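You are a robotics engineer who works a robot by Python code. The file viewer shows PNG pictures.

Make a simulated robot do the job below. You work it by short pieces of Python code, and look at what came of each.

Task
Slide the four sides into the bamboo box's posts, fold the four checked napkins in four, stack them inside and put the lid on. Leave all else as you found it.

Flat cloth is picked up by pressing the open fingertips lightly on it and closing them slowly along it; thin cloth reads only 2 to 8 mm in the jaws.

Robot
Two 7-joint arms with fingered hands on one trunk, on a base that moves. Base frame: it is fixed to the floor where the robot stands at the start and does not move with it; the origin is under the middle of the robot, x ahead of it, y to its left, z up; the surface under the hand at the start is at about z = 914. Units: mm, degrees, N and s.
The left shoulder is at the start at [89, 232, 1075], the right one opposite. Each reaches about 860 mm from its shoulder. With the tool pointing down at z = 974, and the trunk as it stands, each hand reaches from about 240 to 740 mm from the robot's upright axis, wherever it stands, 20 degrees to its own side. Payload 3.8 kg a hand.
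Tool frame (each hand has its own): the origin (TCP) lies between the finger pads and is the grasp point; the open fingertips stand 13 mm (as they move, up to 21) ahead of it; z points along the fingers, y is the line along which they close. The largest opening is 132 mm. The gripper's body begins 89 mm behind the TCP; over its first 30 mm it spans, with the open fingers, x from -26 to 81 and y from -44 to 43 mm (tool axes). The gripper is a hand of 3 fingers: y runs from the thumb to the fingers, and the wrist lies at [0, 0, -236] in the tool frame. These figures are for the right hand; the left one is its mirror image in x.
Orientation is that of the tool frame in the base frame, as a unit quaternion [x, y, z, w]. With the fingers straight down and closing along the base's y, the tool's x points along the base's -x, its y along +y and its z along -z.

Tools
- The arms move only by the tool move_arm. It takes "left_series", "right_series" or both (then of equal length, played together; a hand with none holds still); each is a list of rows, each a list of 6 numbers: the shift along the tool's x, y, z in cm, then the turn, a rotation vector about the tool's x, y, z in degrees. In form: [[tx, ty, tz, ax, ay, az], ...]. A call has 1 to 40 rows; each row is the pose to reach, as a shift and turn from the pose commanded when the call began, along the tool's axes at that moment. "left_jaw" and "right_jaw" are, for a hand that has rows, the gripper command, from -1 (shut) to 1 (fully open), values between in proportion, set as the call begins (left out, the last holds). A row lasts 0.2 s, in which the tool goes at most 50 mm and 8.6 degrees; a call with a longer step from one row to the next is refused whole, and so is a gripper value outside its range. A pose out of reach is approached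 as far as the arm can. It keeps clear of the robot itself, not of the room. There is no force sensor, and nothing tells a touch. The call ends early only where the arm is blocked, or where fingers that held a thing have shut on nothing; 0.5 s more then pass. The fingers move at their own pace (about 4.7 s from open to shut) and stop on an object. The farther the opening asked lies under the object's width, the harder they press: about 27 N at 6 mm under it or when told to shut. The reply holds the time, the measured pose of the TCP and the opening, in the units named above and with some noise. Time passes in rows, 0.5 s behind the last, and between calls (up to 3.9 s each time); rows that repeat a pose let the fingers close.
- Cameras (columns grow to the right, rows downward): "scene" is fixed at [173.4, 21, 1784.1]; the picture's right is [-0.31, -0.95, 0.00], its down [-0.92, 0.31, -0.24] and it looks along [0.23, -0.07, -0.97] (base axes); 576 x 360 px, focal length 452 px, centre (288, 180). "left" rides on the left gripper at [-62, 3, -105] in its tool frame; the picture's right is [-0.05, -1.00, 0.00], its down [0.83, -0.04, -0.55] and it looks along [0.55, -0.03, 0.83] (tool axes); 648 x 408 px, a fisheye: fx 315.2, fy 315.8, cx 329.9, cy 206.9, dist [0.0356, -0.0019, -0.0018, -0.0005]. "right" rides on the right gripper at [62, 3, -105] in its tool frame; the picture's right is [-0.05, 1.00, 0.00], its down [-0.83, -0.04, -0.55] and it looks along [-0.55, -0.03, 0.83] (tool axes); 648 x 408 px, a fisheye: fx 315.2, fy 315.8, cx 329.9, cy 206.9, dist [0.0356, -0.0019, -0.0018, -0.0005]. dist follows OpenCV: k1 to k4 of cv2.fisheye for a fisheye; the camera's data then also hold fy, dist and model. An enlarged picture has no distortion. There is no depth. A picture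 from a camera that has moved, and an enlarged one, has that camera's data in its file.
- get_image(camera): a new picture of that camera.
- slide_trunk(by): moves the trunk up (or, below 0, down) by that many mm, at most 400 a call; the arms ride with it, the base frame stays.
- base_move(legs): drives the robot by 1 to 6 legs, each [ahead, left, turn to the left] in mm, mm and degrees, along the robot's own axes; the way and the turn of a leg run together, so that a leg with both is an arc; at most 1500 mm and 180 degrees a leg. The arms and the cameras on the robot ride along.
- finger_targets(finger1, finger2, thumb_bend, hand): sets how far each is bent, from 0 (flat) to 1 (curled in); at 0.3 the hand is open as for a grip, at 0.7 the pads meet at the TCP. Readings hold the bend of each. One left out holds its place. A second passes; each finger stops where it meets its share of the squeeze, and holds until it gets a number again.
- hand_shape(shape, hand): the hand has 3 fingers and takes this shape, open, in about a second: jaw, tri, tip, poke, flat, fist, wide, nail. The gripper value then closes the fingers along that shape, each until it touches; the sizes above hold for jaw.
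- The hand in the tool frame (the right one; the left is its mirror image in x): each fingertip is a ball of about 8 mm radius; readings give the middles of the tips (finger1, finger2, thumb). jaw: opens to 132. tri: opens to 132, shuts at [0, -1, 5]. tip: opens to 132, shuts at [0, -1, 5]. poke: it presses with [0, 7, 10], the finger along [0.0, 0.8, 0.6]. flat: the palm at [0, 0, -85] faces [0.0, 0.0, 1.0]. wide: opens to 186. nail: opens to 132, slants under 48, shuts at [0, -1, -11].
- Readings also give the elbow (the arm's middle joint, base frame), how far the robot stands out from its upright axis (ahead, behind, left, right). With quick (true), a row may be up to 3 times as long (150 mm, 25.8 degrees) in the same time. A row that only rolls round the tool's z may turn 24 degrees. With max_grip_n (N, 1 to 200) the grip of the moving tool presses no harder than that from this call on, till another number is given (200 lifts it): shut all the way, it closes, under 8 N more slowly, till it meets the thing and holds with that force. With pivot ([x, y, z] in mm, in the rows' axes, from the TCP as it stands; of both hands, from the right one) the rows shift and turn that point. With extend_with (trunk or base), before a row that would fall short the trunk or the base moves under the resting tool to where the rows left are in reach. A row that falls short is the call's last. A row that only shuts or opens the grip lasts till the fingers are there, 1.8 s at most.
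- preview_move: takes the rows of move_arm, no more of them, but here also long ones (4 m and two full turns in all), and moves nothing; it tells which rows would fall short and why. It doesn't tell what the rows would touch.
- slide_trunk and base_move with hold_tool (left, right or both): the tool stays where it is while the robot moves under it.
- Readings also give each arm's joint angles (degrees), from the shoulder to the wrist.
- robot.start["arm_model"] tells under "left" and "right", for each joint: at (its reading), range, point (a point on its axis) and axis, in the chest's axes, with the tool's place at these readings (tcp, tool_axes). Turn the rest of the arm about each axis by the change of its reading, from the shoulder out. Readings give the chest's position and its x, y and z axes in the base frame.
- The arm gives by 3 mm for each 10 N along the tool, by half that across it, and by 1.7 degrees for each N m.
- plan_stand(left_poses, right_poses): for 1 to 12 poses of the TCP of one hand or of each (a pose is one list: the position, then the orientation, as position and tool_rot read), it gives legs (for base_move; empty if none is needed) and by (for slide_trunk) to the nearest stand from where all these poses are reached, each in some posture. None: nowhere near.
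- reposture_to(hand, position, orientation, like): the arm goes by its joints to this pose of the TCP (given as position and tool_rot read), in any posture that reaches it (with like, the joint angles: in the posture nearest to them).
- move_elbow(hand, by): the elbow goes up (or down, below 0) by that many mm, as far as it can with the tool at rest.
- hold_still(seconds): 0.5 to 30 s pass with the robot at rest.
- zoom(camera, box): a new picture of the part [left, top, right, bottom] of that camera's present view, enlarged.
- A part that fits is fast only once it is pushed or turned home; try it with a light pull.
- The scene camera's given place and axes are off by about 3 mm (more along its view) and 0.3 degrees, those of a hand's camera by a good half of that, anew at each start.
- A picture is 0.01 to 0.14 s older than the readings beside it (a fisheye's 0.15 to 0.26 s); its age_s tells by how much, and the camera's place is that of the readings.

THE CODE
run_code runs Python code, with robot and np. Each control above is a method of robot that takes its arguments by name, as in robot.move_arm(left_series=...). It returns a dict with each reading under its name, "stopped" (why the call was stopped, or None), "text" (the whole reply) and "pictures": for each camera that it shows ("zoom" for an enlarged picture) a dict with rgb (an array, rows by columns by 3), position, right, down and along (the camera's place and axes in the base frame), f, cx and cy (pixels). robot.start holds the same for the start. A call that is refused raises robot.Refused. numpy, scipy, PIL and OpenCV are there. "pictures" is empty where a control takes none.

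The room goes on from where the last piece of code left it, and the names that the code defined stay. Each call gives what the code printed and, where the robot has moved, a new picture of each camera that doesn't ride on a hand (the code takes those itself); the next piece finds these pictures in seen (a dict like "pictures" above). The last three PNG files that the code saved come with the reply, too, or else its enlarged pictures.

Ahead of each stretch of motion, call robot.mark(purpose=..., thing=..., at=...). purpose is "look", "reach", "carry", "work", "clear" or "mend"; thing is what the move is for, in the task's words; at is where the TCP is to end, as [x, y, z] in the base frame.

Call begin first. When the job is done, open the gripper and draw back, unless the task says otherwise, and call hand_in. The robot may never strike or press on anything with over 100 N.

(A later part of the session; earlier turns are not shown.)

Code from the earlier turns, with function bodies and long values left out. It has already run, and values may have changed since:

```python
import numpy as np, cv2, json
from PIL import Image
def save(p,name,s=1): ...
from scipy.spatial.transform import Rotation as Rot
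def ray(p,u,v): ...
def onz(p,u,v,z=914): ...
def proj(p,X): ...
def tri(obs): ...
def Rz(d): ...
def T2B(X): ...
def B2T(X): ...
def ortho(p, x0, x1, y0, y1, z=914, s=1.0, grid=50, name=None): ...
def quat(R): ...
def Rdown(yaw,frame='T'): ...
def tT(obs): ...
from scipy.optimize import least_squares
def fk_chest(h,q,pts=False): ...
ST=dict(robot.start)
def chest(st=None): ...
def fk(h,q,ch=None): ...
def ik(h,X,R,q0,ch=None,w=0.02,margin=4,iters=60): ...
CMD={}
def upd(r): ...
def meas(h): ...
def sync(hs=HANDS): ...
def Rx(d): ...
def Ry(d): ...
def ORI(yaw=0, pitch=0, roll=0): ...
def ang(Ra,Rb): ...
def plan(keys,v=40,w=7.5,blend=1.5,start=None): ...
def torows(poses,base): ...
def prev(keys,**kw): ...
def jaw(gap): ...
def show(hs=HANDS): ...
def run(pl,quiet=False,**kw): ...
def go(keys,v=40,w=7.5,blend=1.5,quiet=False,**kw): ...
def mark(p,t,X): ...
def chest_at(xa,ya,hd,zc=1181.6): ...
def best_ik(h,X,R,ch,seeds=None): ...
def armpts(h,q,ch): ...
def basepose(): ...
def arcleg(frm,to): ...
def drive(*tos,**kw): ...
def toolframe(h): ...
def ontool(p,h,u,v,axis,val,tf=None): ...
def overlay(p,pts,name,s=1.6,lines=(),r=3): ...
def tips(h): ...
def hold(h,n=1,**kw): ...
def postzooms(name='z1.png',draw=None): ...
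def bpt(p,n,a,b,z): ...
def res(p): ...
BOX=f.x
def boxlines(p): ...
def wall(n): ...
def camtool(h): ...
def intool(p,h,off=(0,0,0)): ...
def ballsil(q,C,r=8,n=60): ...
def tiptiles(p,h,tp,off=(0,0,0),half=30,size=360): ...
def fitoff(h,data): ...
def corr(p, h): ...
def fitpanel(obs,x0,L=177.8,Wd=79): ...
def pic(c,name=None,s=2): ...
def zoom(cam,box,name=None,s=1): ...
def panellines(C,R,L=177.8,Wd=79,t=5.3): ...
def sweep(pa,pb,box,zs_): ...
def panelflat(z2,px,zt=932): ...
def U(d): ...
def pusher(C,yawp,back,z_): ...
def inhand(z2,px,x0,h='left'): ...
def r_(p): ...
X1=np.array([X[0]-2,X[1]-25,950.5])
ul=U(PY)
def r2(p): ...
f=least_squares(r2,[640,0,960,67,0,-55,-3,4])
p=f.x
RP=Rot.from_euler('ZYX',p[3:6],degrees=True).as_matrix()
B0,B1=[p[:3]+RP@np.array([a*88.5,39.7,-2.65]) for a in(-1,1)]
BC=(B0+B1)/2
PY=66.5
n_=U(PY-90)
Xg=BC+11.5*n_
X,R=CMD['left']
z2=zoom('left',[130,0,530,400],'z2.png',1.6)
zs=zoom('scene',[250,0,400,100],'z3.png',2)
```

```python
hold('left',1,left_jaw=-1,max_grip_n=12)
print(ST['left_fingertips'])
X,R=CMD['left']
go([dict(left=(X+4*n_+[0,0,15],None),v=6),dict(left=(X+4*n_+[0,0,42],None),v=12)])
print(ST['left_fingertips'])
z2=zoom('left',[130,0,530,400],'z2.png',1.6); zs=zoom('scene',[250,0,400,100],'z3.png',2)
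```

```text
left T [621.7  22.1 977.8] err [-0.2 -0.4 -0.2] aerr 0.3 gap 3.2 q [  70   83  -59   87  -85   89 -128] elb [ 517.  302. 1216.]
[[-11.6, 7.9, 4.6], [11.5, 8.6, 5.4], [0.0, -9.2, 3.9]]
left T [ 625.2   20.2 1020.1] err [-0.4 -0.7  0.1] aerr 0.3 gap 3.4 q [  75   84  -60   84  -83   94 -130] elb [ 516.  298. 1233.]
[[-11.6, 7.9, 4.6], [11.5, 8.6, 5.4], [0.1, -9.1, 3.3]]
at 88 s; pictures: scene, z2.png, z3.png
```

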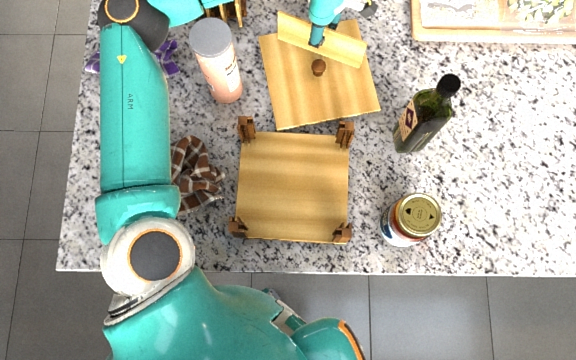

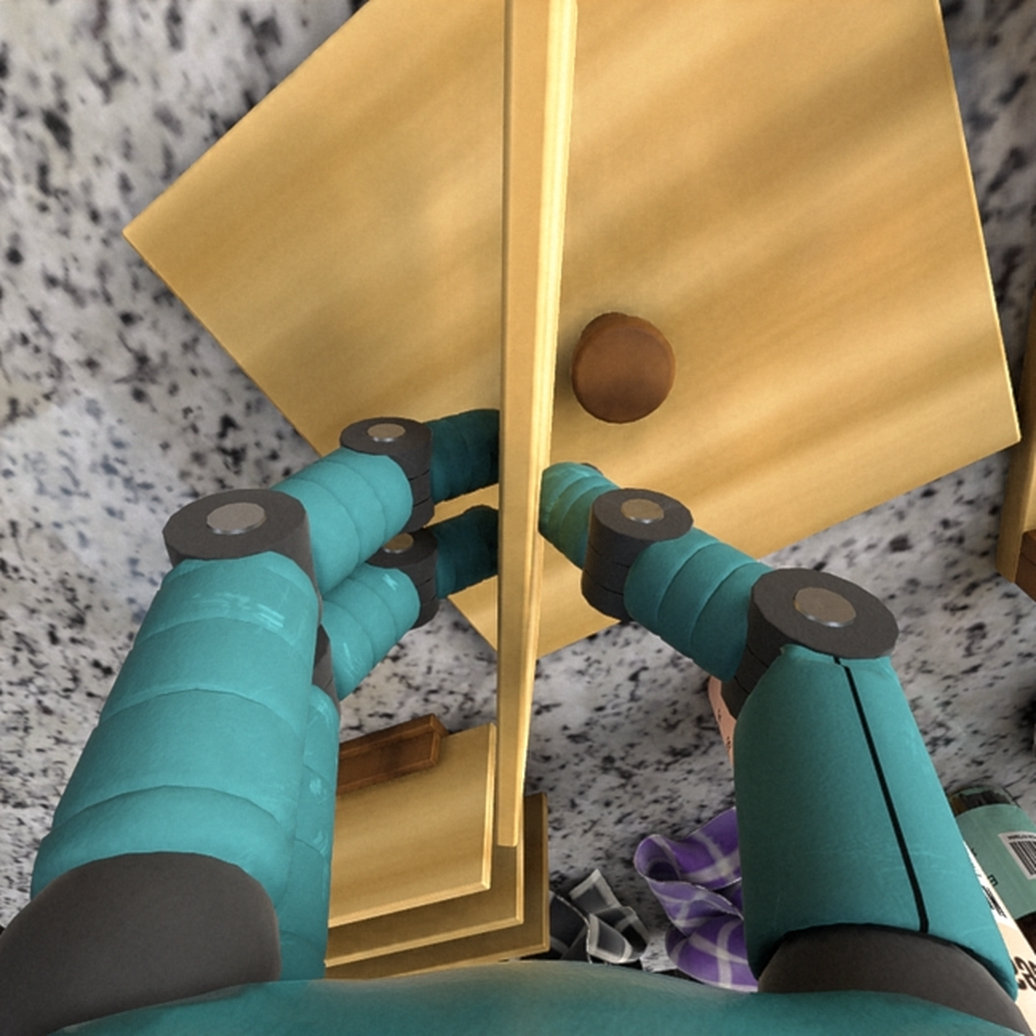

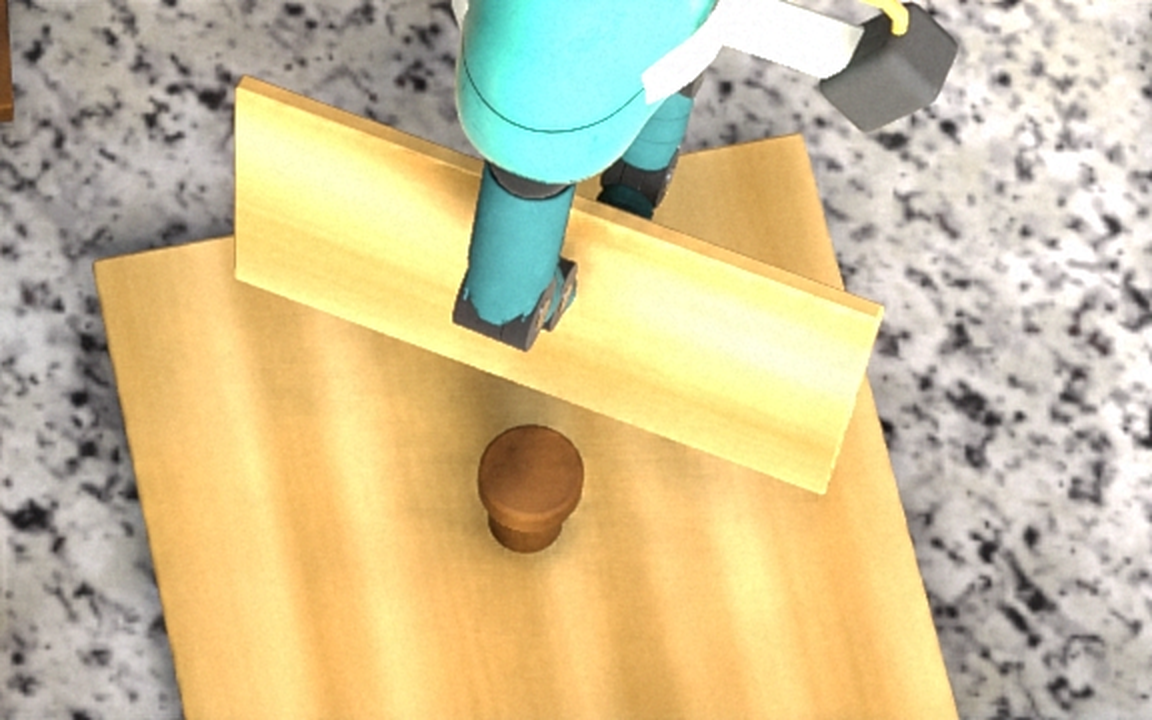

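```python
def fitP(x0,hc=None,hp=(),hl=(),sc=None,sp=(),sl=(),off0=(-3.5,4.5),wo=.5,hs=1.6,ss=2,L=177.3,Wd=79.4,verbose=True):
    # hp/sp: (a,b,c,u,v) corner points; hl/sl: ((a,b,c),(a,b,c),u,v) points on an edge. c=0 is one face, c=1 the other
    def r(p):
        R=Rot.from_euler('ZYX',p[3:6],degrees=True).as_matrix(); off=np.array([p[6],p[7],0]); o=[]
        for cam,pts,lns,s,of in((hc,hp,hl,hs,0),(sc,sp,sl,ss,off)):
            if cam is None: continue
            f=lambda a,b,c: proj(cam,T2B(p[:3]-of+R@np.array([a*L/2,b*Wd/2,-5.3*c])))*s
            for a,b,c,u,v in pts: o+=list(f(a,b,c)-(u,v))
            for A,B,u,v in lns:
                a,b=f(*A),f(*B); d=(b-a)/np.linalg.norm(b-a); q=np.array([u,v])-a; o.append(d[0]*q[1]-d[1]*q[0])
        return o+[(p[6]-off0[0])*wo,(p[7]-off0[1])*wo]
    f=least_squares(r,[*x0[:6],*off0])
    if verbose: print(f.x,np.round(f.fun,1))
    return f.x,Rot.from_euler('ZYX',f.x[3:6],degrees=True).as_matrix()
p,RP=fitP([622,20,1008,67,0,-85],z2,[(1,-1,0,516,846)],[((-.5,-1,0),(0,-1,0),549,0),((-.5,-1,1),(0,-1,1),505,0),((-.5,1,0),(0,1,0),577,0),((-.5,1,0),(0,1,0),551,400)],
  zs,[(1,-1,0,238,88),(-1,-1,0,880,317),(-1,1,0,826,494),(1,1,0,235,276)])
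X,R=meas('left'); Cin=R.T@(p[:3]+RP@[0,0,-2.65]-X); Rin=R.T@RP; print(Cin); print(np.round(Rin*100)/100)
print([R.T@(p[:3]+RP@[a*88.6,39.7,-2.65]-X) for a in(-1,1)])
```

```text
[623.   26.4 999.7  67.9   0.7 -84.1  -2.9   8. ] [-0.  -0.4  2.2 -1.6 -1.8  0.8 -0.6 -2.4  0.7  0.3 -0.7  0.2  0.4  1.8
  0.3  1.8]
[ 4.9 -1.8 20.6]
[[ 1.  -0.  -0. ]
 [-0.  -0.1 -1. ]
 [ 0.   1.  -0.1]]
[array([-84.1,  -3.3,  59.3]), array([93. , -8.1, 61. ])]
at 88 s; pictures: none, as the robot has not moved
```

```python
def toolfor(Cp,yaw,Cin,Rin,roll=-90):
    Rp=Rot.from_euler('ZYX',[yaw,0,roll],degrees=True).as_matrix(); Rt=Rp@Rin.T; return (np.array(Cp,float)-Rt@Cin,Rt)
W=wall('F'); OFFT=np.array([-3,5,0]); Ch=W+OFFT+[0,0,1003+12+39.7]
T1=toolfor(Ch,87.3,Cin,Rin); print(T1[0])
X,R=CMD['left']
mark('carry','first side',T1[0])
go([dict(left=((590,25,1078),toolfor(Ch,74,Cin,Rin)[1])),dict(left=(T1[0]+[25,-15,6],T1[1])),dict(left=T1,v=10)],v=20,w=3,blend=3)
print(ST['left_fingertips'])
z2=zoom('left',[130,0,530,400],'z2.png',1.6); zw=zoom('left',[0,0,648,408],'z1.png',1.6); zs=zoom('scene',[225,85,375,175],'z3.png',2)
```

```text
[ 453.3   63.8 1075.3]
left T [ 452.8   63.3 1075.6] err [-0.5 -0.5  0.3] aerr 0.2 gap 3.4 q [ 80  95 -52 127 -75  97 -76] elb [ 497.  350. 1275.]
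[[-11.6, 7.9, 4.6], [11.5, 8.6, 5.4], [0.1, -9.1, 3.3]]
at 91 s; pictures: scene, z2.png, z1.png, z3.png
```

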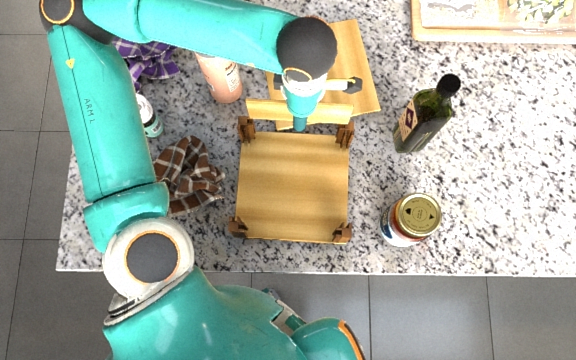

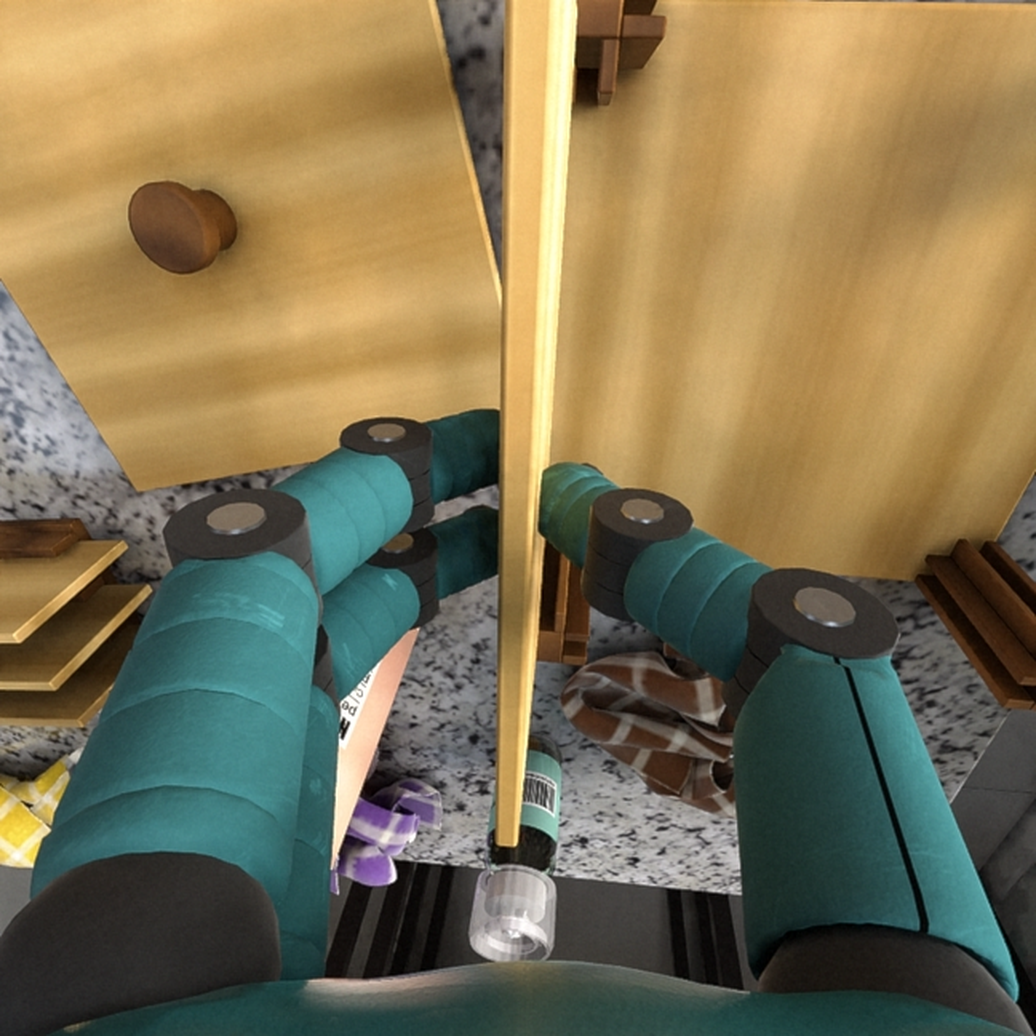

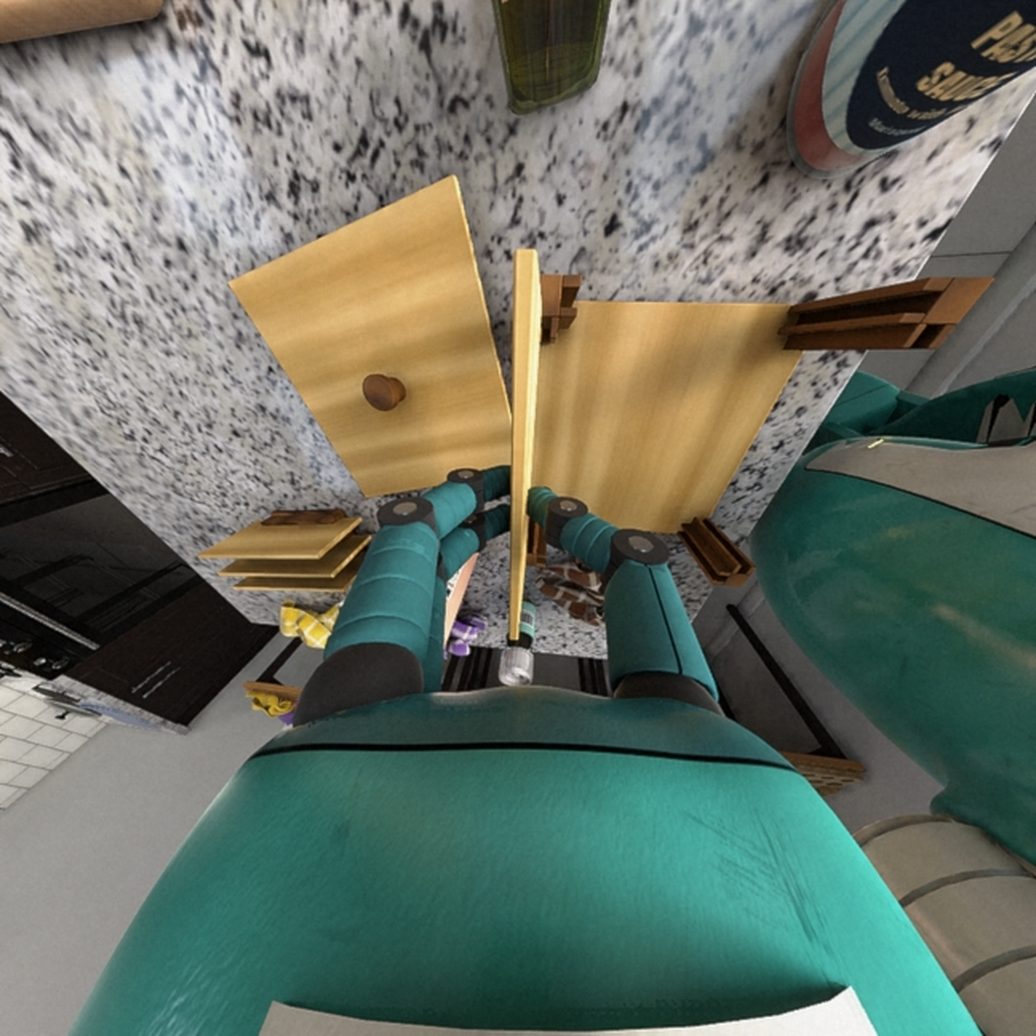

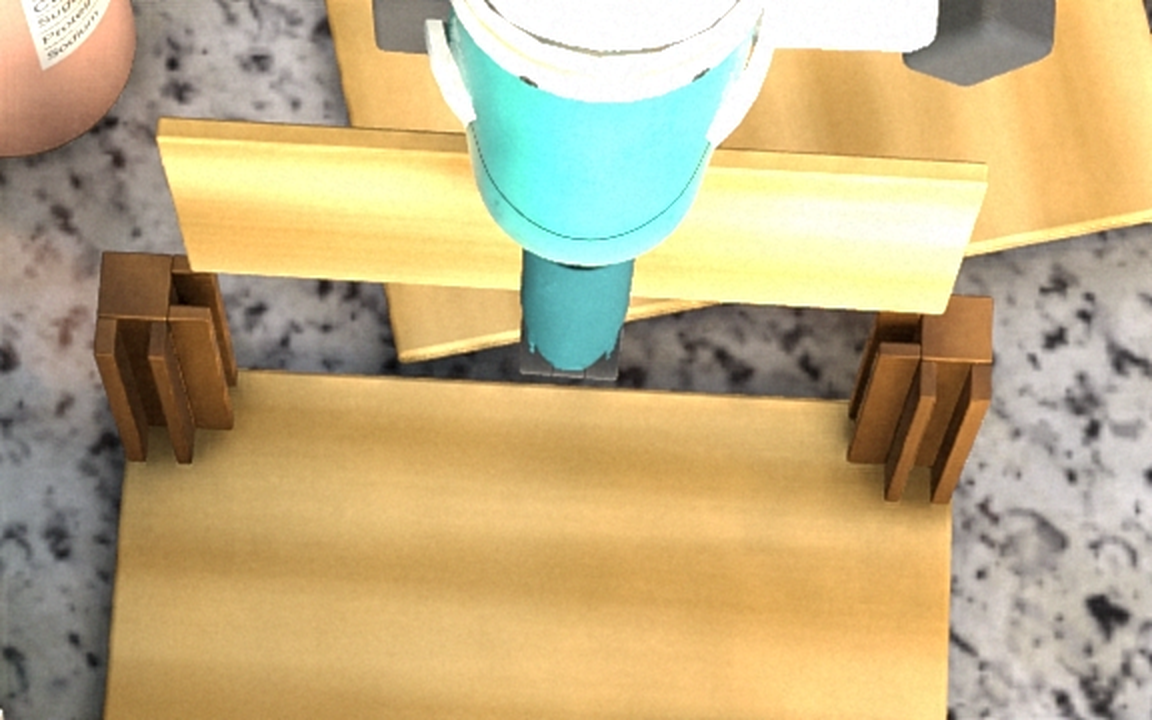

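```python
def shifted(Ls,d): return [np.array(L)+d for L in Ls]
za=zoom('left',[300,0,440,90]); zb=zoom('left',[310,200,430,320]); zc=zoom('left',[490,190,620,320])
BL=shifted(boxlines(BOX),np.array([-3,5,1.5]))
Image.fromarray(np.hstack([overlay(z,[],None,1,lines=BL) for z in (za,zb,zc)])).save('z1.png')
zl=zoom('scene',[232,92,280,142]); zr=zoom('scene',[318,96,366,146])
Image.fromarray(np.hstack([overlay(z,[],None,1.5,lines=boxlines(BOX)) for z in (zl,zr)])).save('z2.png')
```

```text
at 91 s; pictures: z1.png, z2.png
```

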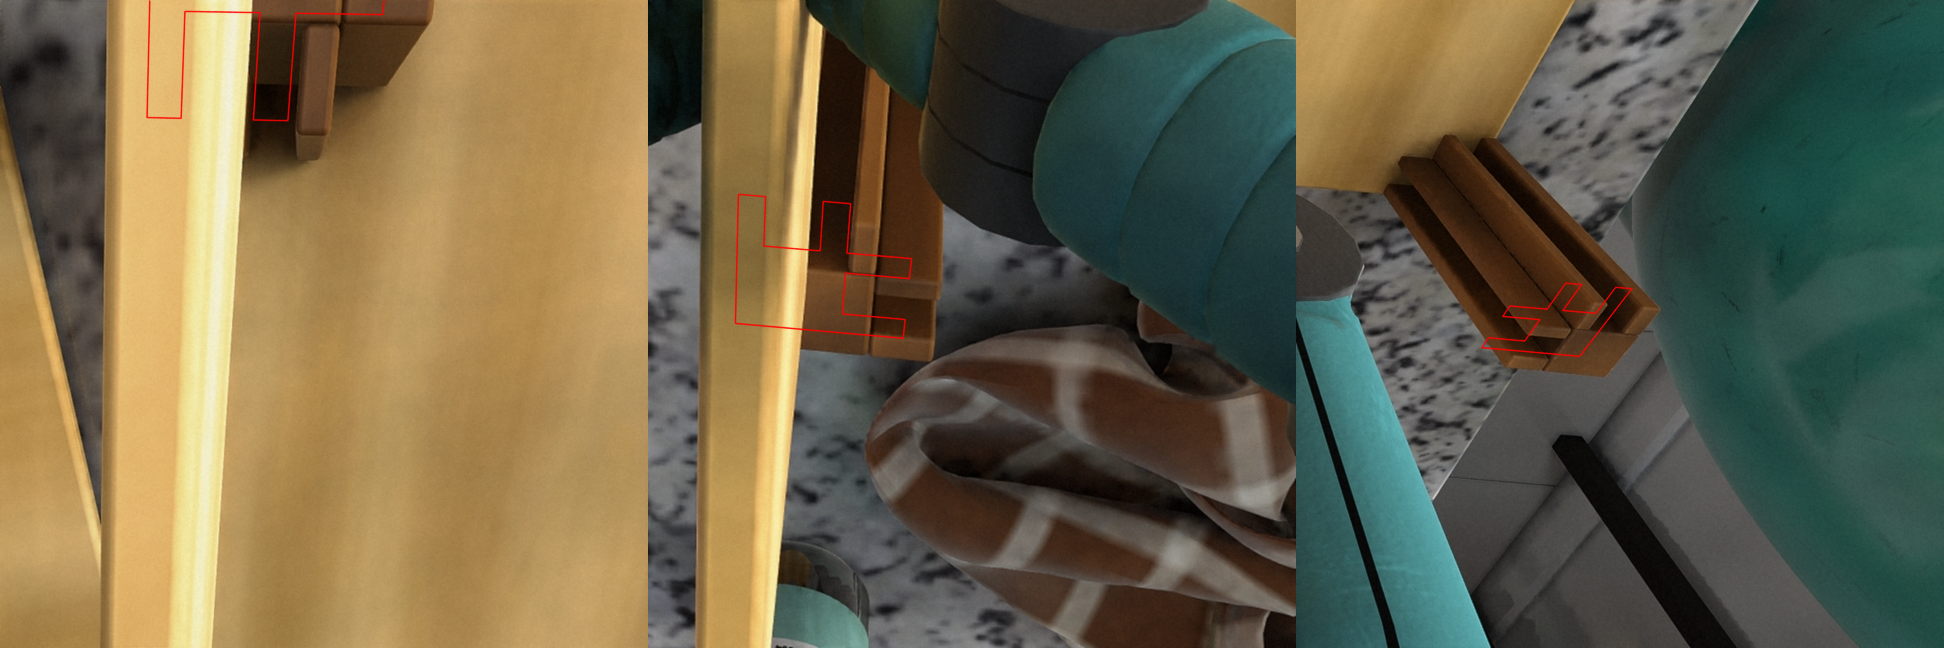

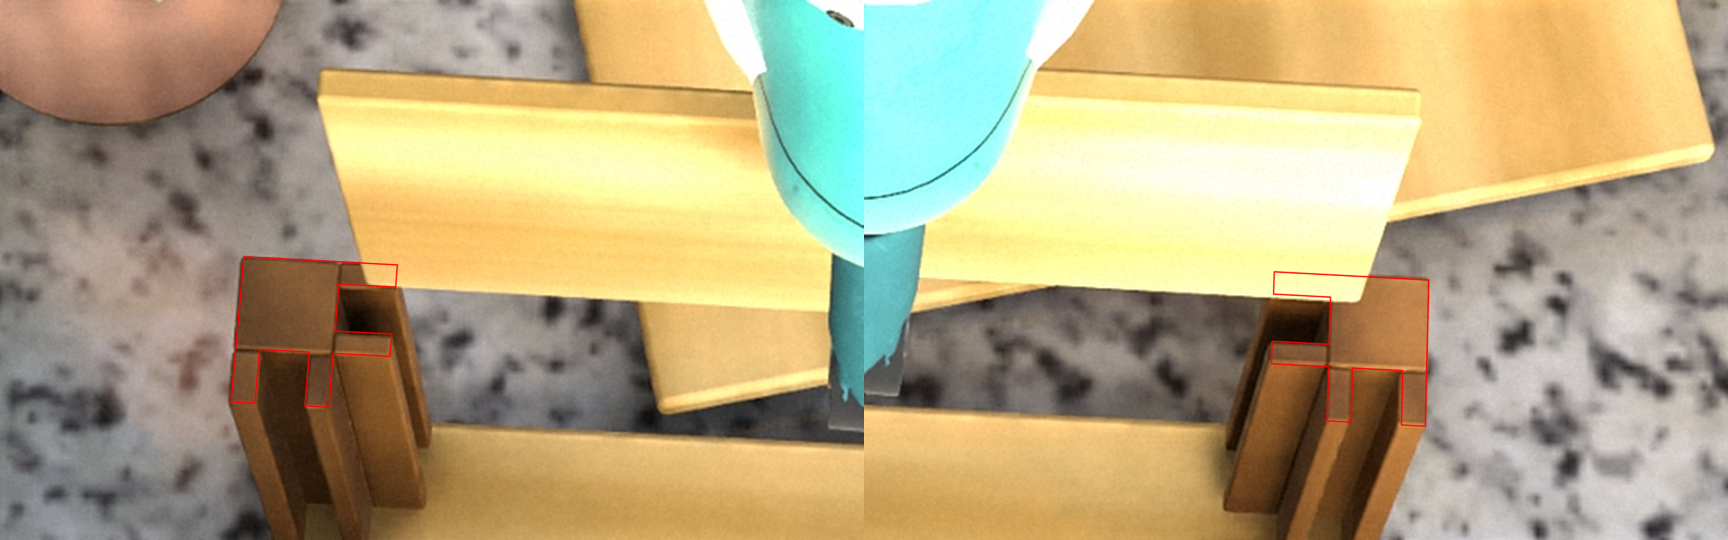

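```python
BC0=np.array([BOX[0],BOX[1],BOX[7]])
def s2t(m,X): return BC0+m[:3]+(np.asarray(X,float)-BC0)@Rot.from_rotvec(np.radians(m[3:6])).as_matrix().T
def t2s(m,X): return BC0+(np.asarray(X,float)-BC0-m[:3])@Rot.from_rotvec(np.radians(m[3:6])).as_matrix()
def bp(n,a,b,top):
    e=dict(c=BOX[4],l=BOX[5],t=BOX[6]); return bpt(BOX,n,eval(a,e),eval(b,e),BOX[7] if top else 922)
def fitM(obs,m0=(-5,7,0,0,0,0)):
    def r(m): return np.concatenate([(proj(c,T2B(s2t(m,bp(n,a,b,top))))-(u,v))/c['f']*600 for c,n,a,b,top,u,v in obs]+[m[3:5]*2])
    f=least_squares(r,m0); print('M',np.round(f.x,2).tolist(),np.round(f.fun,1)); return f.x
M=fitM([(za,'FR','c-t','c+l',1,297,134),(za,'FR','c','c+l',1,329,135),(za,'FR','c','c',1,340,26),(za,'FR','c+l','c',1,431,27),(za,'FR','c','c+l',0,320,159),
 (zb,'FL','c+l','0',1,285,360),(zb,'FL','c','0',1,221,355),(zb,'FL','c+l','c',1,290,281),(zb,'FL','c','c+l',1,230,224),
 (zc,'NL','0','0',1,311,377),(zc,'NL','0','c+l',1,363,310),(zc,'NL','c+l','0',1,209,369),(zc,'NL','c+l','0',0,89,187),(zw,'NR','0','0',1,993/1.6,277/1.6)])
def fitP2(x0,M,pts,lns=(),L=None):
    # pose in the scene's frame; pts: (cam,scale,hand?,a,b,c,u,v)
    def r(p):
        R=Rot.from_euler('ZYX',p[3:6],degrees=True).as_matrix(); o=[]
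        def f(cam,hand,a,b,c):
            X=p[:3]+R@np.array([a*p[6]/2,b*p[7]/2,2.65-5.3*c]); return proj(cam,T2B(s2t(M,X) if hand else X))
        for cam,s,hand,a,b,c,u,v in pts: o+=list((f(cam,hand,a,b,c)-np.array([u,v])/s)/cam['f']*(600 if hand else 3000))
        for cam,s,hand,A,B,u,v in lns:
            a,b=f(cam,hand,*A),f(cam,hand,*B); d=(b-a)/np.linalg.norm(b-a); q=np.array([u,v])/s-a; o.append((d[0]*q[1]-d[1]*q[0])/cam['f']*(600 if hand else 3000))
        return o+[(p[6]-(L or 177.3))*(5 if L else .3),(p[7]-79.4)*.5]
    f=least_squares(r,[*x0[:6],177.3,79.4]); print('P',np.round(f.x,2).tolist(),np.round(f.fun,1))
    return f.x,Rot.from_euler('ZYX',f.x[3:6],degrees=True).as_matrix()
p,RP=fitP2([457,60,1054,87,0,-90],M,[(zl,1.5,0,1,-1,0,318,98),(zl,1.5,0,1,-1,1,321,69),(zl,1.5,0,1,1,0,368,286),(zr,1.5,0,-1,-1,0,557,117),(zr,1.5,0,-1,-1,1,556,90),(zr,1.5,0,-1,1,0,496,302),
 (z2,1.6,1,1,-1,0,516,846),(zw,1.6,1,-1,-1,0,535,251),(zw,1.6,1,-1,-1,1,517,250)],
 [(za,1,1,(-.5,1,0),(0,1,0),252,0),(za,1,1,(-.5,1,0),(0,1,0),211,647),(za,1,1,(-.5,-1,1),(0,-1,1),107,0),(za,1,1,(-.5,-1,0),(0,-1,0),186,0),(zb,1,1,(.5,1,0),(0,1,0),170,100),(zb,1,1,(.5,-1,1),(0,-1,1),53,100)])
def report(p,RP,wn):
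    W=wall(wn); ya=BOX[2]+(90 if wn in'FN' else 0); u=U(ya); n=U(ya+90)
    for a in(-1,1):
        b=p[:3]+RP@np.array([a*p[6]/2,p[7]/2,0]); print('end',a,'along %.1f across %.1f above %.1f'%((b-W)@u,(b-W)@n,b[2]-BOX[7]))
report(p,RP,'F')
```

```text
M [-7.79, 6.65, 5.35, 0.07, 0.65, -0.08] [-1.2 -0.6  0.3 -0.6 -0.2 -0.4 -1.6 -0.1  0.   0.3 -0.3  0.2  0.2 -0.3
  1.5 -0.   1.2  0.5 -0.8 -1.1  1.4 -1.4  0.6 -2.4 -0.7  4.   0.7  1.9
  0.1  1.3]
P [460.33, 59.28, 1048.8, 87.39, -0.31, -90.61, 179.43, 81.97] [ 0.8 -2.5  0.6 -4.5 -4.2  0.5  4.5 -2.1  5.6 -5.5 -2.  -0.9  2.  -5.4
 -0.5 -0.2 -6.6  2.4 -0.9  0.6  2.3  9.3 -1.1 -3.1  0.6  1.3]
end -1 along -94.0 across -4.2 above 5.8
end 1 along 85.4 across -3.9 above 6.8
at 91 s; pictures: none, as the robot has not moved
```

```python
X,R=CMD['left']
mark('work','first side',X+[-4,4.4,-86])
go([dict(left=(X+4.1*U(177.3)+4.3*U(87.3)+[0,0,-3.5],None),v=4)],blend=1)
def checkpics(boxes,hb=([300,0,440,90],[310,200,430,320]),hand='left'):
    Zs=[zoom('scene',b) for b in boxes]; Zh=[zoom(hand,b) for b in hb]
    Image.fromarray(np.hstack([overlay(z,[],None,1.5,lines=boxlines(BOX)) for z in Zs])).save('z2.png')
    Image.fromarray(np.hstack([z['rgb'] for z in Zh])).save('z1.png'); return Zs,Zh
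Zs,Zh=checkpics([[232,104,268,134],[326,108,362,138]])
```

```text
left T [ 449.1   68.1 1071.3] err [-0.3 -0.1 -0.5] aerr 0.2 gap 3.4 q [ 79  96 -52 128 -75  96 -76] elb [ 497.  357. 1275.]
at 92 s; pictures: scene, z2.png, z1.png
```

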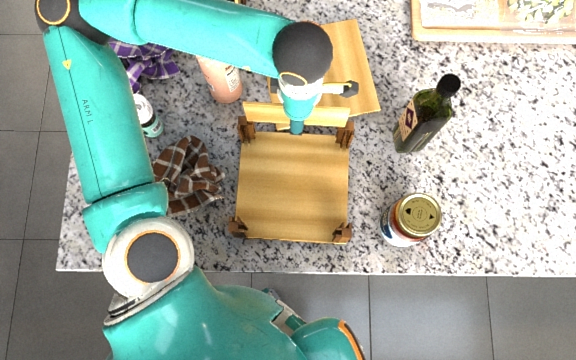

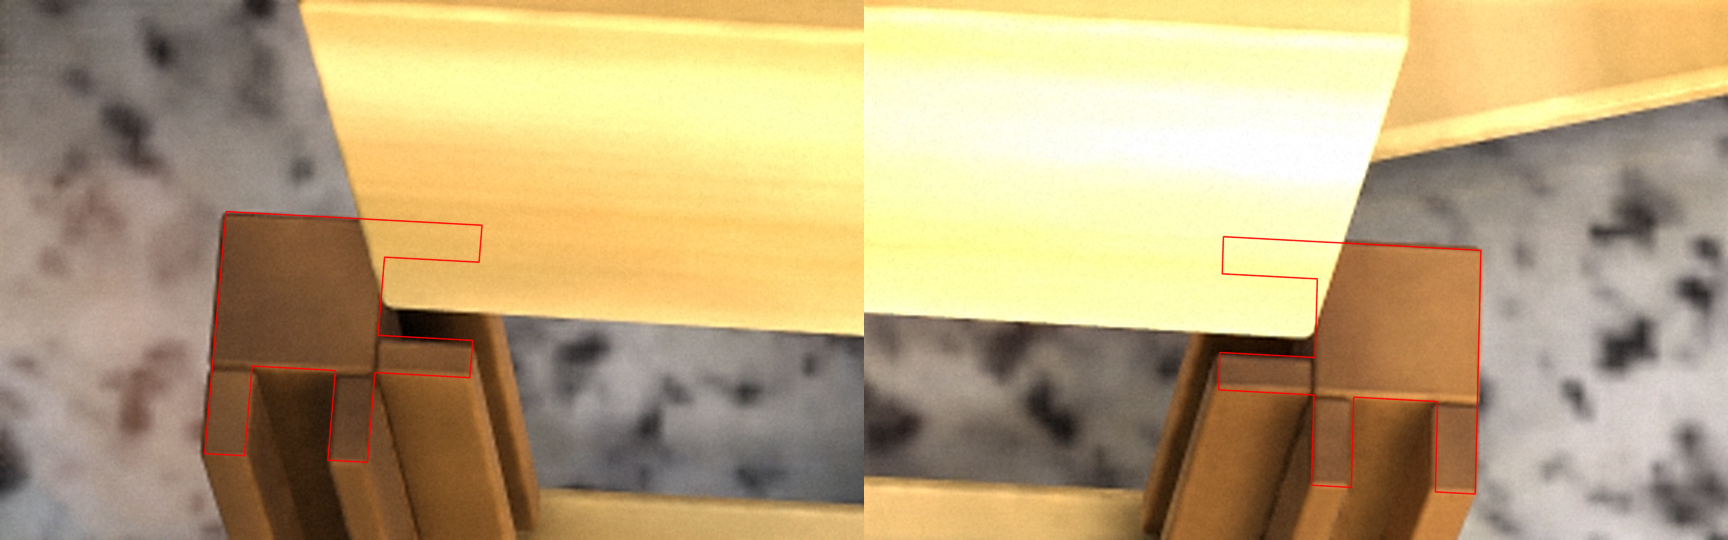

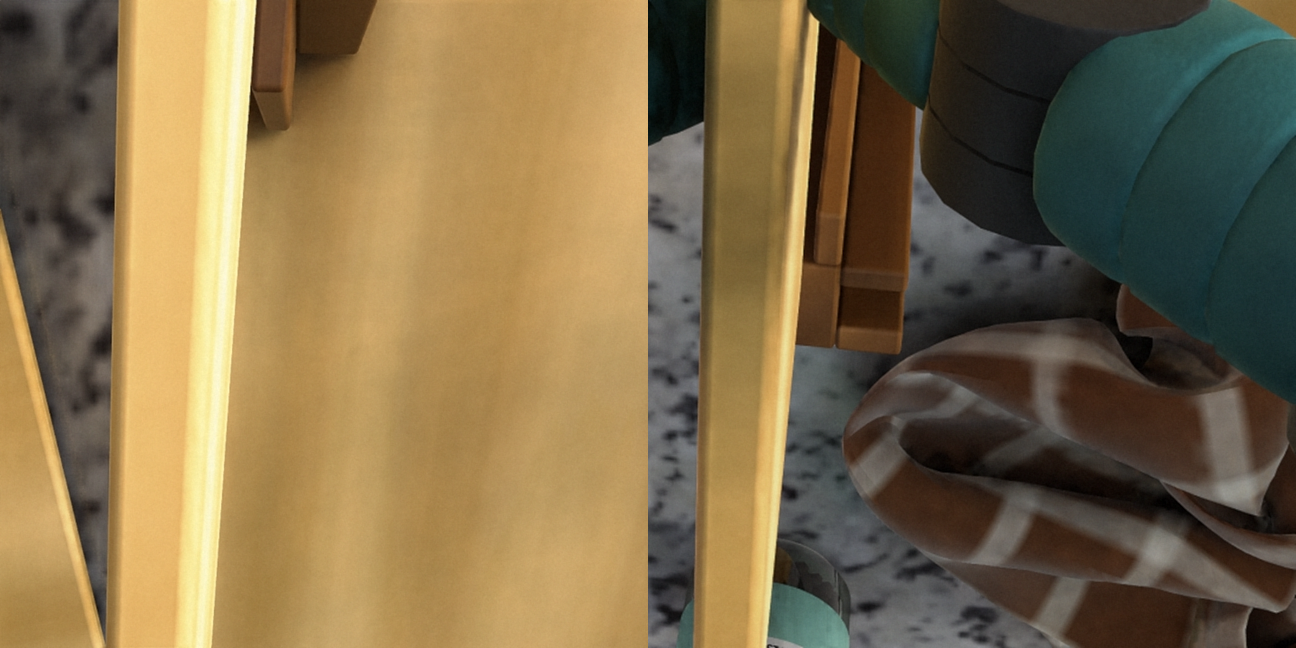

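```python
X,R=CMD['left']
go([dict(left=(X+[-0.2,0,-12],None),v=3)],blend=1)
print(ST['left_fingertips'])
Zs,Zh=checkpics([[232,104,268,134],[326,108,362,138]])
```

```text
left T [ 448.9   68.2 1060.2] err [-0.3 -0.1  0.4] aerr 0.2 gap 3.6 q [ 78  96 -53 129 -76  95 -76] elb [ 496.  356. 1273.]
[[-11.6, 7.9, 4.6], [11.5, 8.6, 5.4], [0.1, -9.1, 3.3]]
at 93 s; pictures: scene, z2.png, z1.png
```

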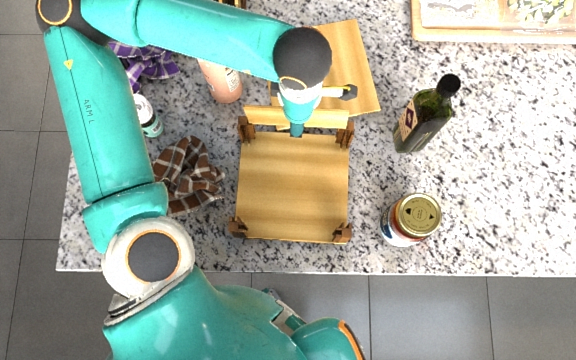

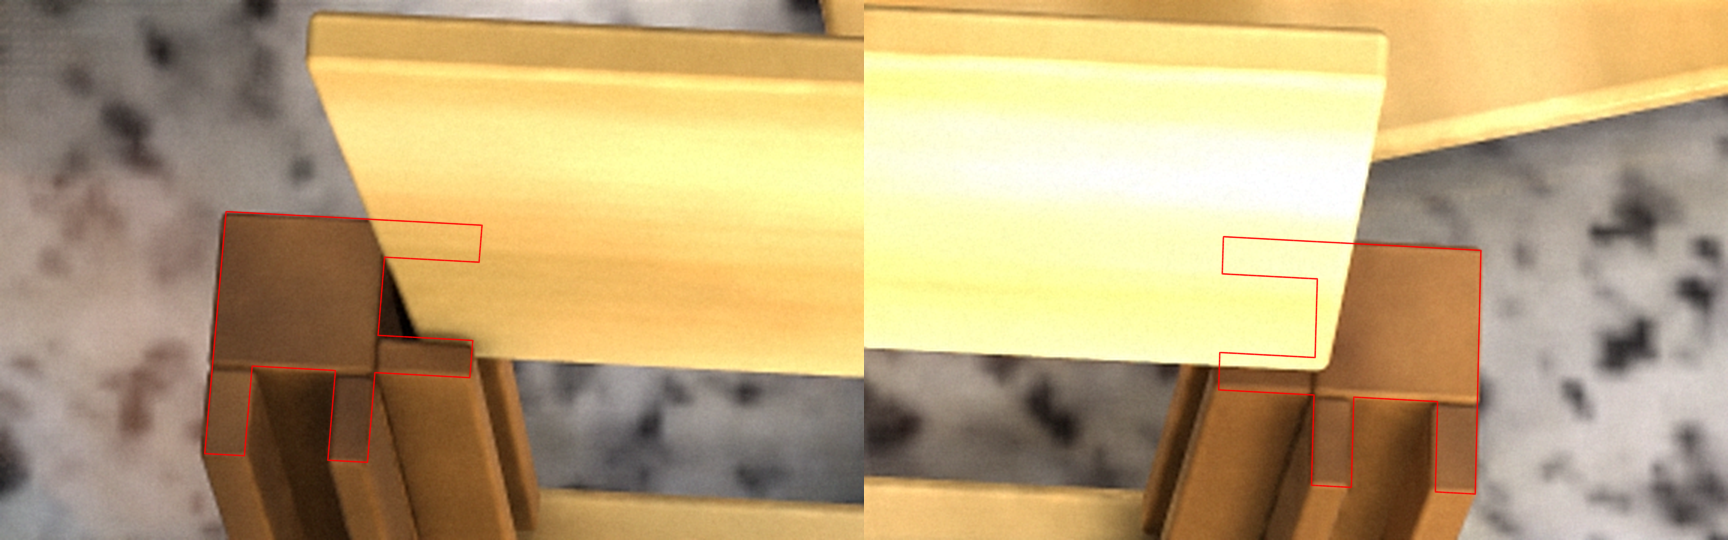

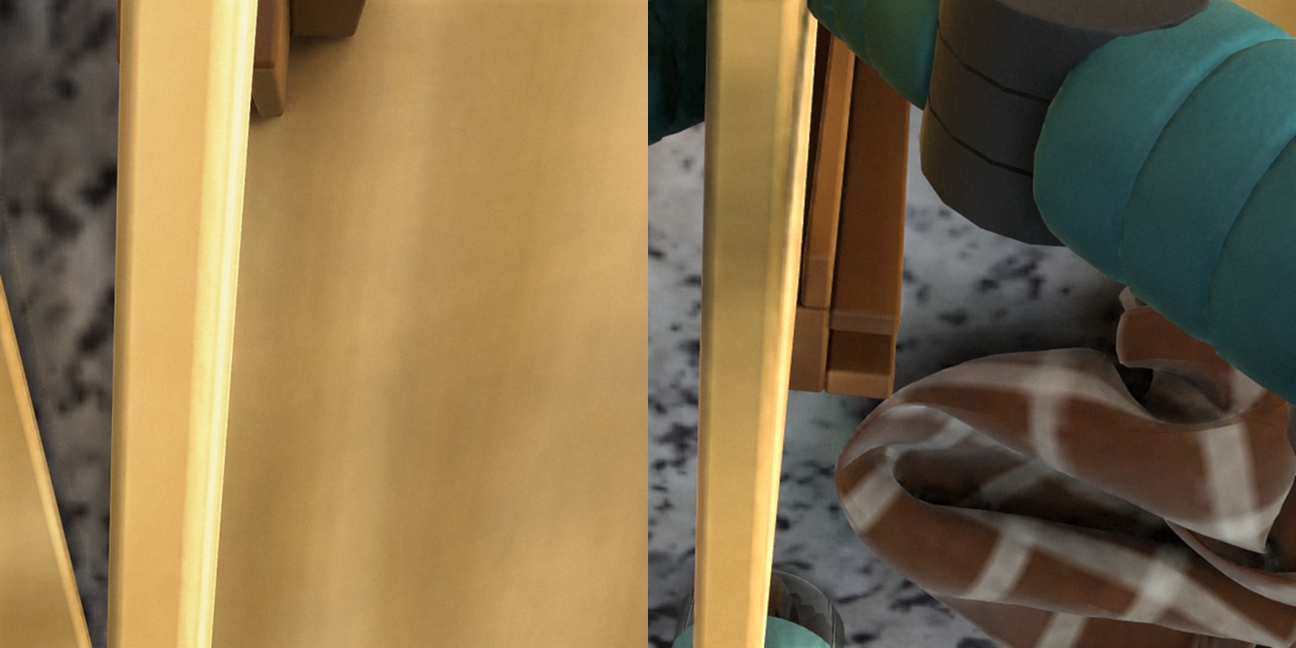

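```python
for zt in (1094,1097,1100,1103):
    a=B2T(onz(zw,526/1.6,250.5/1.6,zt)); b=B2T(onz(z2,507/1.6,846/1.6,zt)); print(zt,a,b,np.linalg.norm(a-b))
for zt in (1006,1010,1014,1018):
    a=B2T(onz(zl,368/1.5,286/1.5,zt)); b=B2T(onz(zr,496/1.5,302/1.5,zt)); c=B2T(onz(zl,318/1.5,98/1.5,zt+79)); d=B2T(onz(zr,557/1.5,117/1.5,zt+79)); print(zt,a,b,np.linalg.norm(a-b),c,d,np.linalg.norm(c-d))
```

```text
1094 [ 448.4  -24.  1094. ] [ 457.8  159.3 1094. ] 183.58259082415046
1097 [ 448.2  -23.3 1097. ] [ 457.3  153.9 1097. ] 177.42784461987
1100 [ 448.   -22.6 1100. ] [ 456.8  148.5 1100. ] 171.27309841558957
1103 [ 447.8  -21.8 1103. ] [ 456.2  143.1 1103. ] 165.11835221130912
1006 [ 463.3  148.3 1006. ] [ 454.3  -30.7 1006. ] 179.24068818710842 [ 462.9  149.6 1085. ] [ 454.4  -29.9 1085. ] 179.66770131399946
1010 [ 461.7  147.9 1010. ] [ 452.8  -30.2 1010. ] 178.3192606678327 [ 461.2  149.1 1089. ] [ 452.7  -29.3 1089. ] 178.63970702812333
1014 [ 460.1  147.6 1014. ] [ 451.3  -29.6 1014. ] 177.39783314855694 [ 459.4  148.7 1093. ] [ 451.   -28.7 1093. ] 177.6117127422472
1018 [ 458.6  147.2 1018. ] [ 449.7  -29.1 1018. ] 176.47640562928126 [ 457.7  148.3 1097. ] [ 449.3  -28.1 1097. ] 176.58371845637112
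at 93 s; pictures: none, as the robot has not moved
```

```python
X,R=CMD['left']
X1=X+2.1*U(-2.7)+2.4*U(87.3)+[0,0,1.0]; R1_=Rz(0.6)@R
R2_=Rot.from_rotvec(np.radians(1.2)*U(-2.7)).as_matrix()@R1_
go([dict(left=(X1,R1_),n=2),dict(left=(X1,R1_),n=1),dict(left=(X1+[0,0,-5],R1_),v=3),dict(left=(X1-1.1*U(87.3)+[0,0,-11],R2_),v=3)],blend=.5)
Zs,Zh=checkpics([[232,104,268,134],[326,108,362,138]])
```

```text
left T [ 451.3   68.9 1049.8] err [-0.  -0.6 -0. ] aerr 0.3 gap 3.6 q [ 76  96 -54 129 -78  94 -75] elb [ 498.  354. 1269.]
at 95 s; pictures: scene, z2.png, z1.png
```

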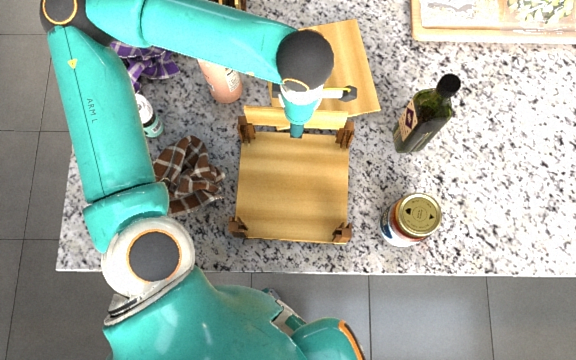

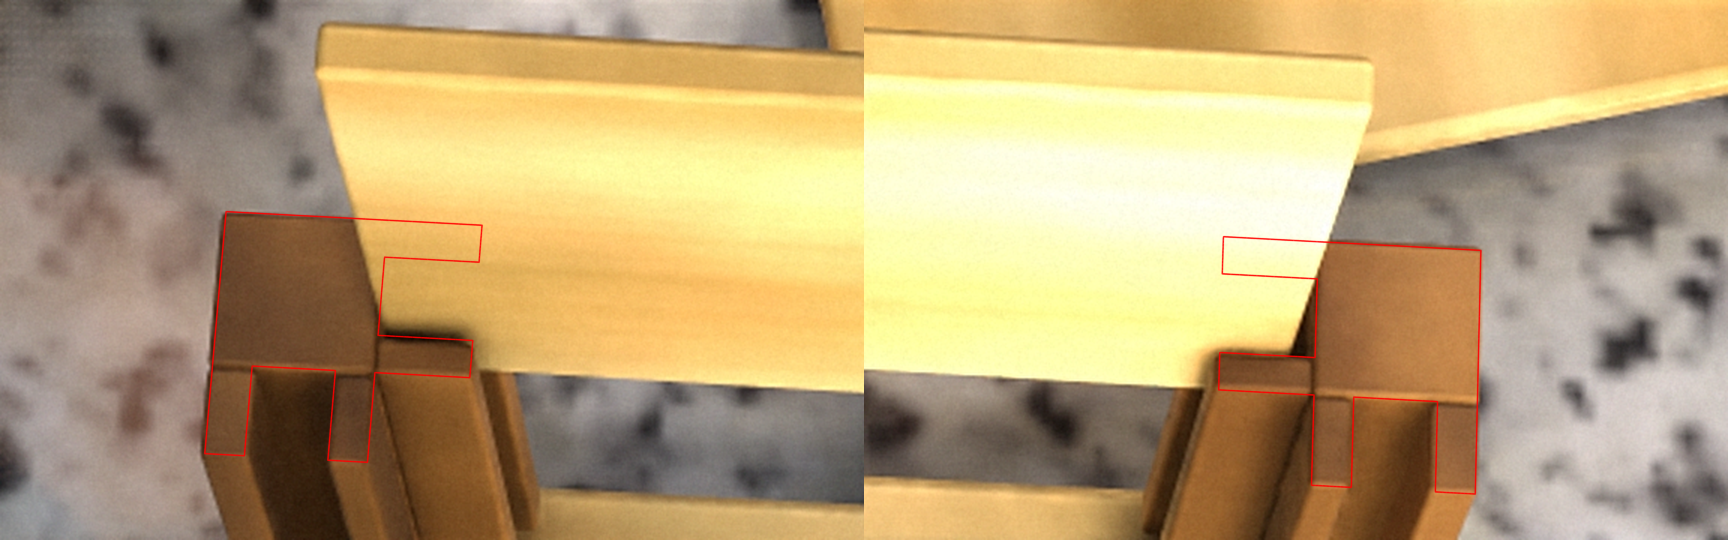

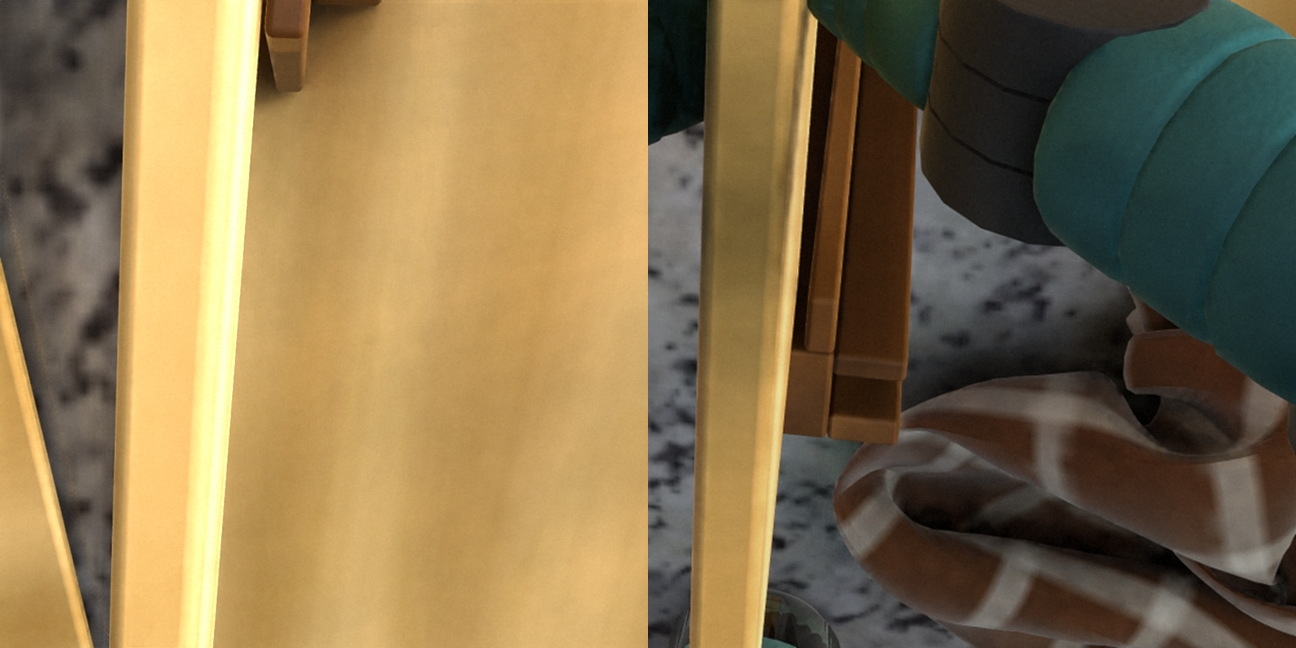

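```python
X,R=CMD['left']
go([dict(left=(X+[0,-0.8,-10],None),v=8),dict(left=((X[0],X[1]-0.8,988),None),v=10),dict(left=((X[0],X[1]-0.8,981.5),None),v=3)],blend=1)
Zs,Zh=checkpics([[232,104,280,152],[318,108,366,156]])
```

```text
left T [451.3  67.8 983.6] err [-0.1 -0.8  2.1] aerr 0.3 gap 3.6 q [ 72  94 -61 132 -86  86 -73] elb [ 504.  351. 1252.]
at 98 s; pictures: scene, z2.png, z1.png
```

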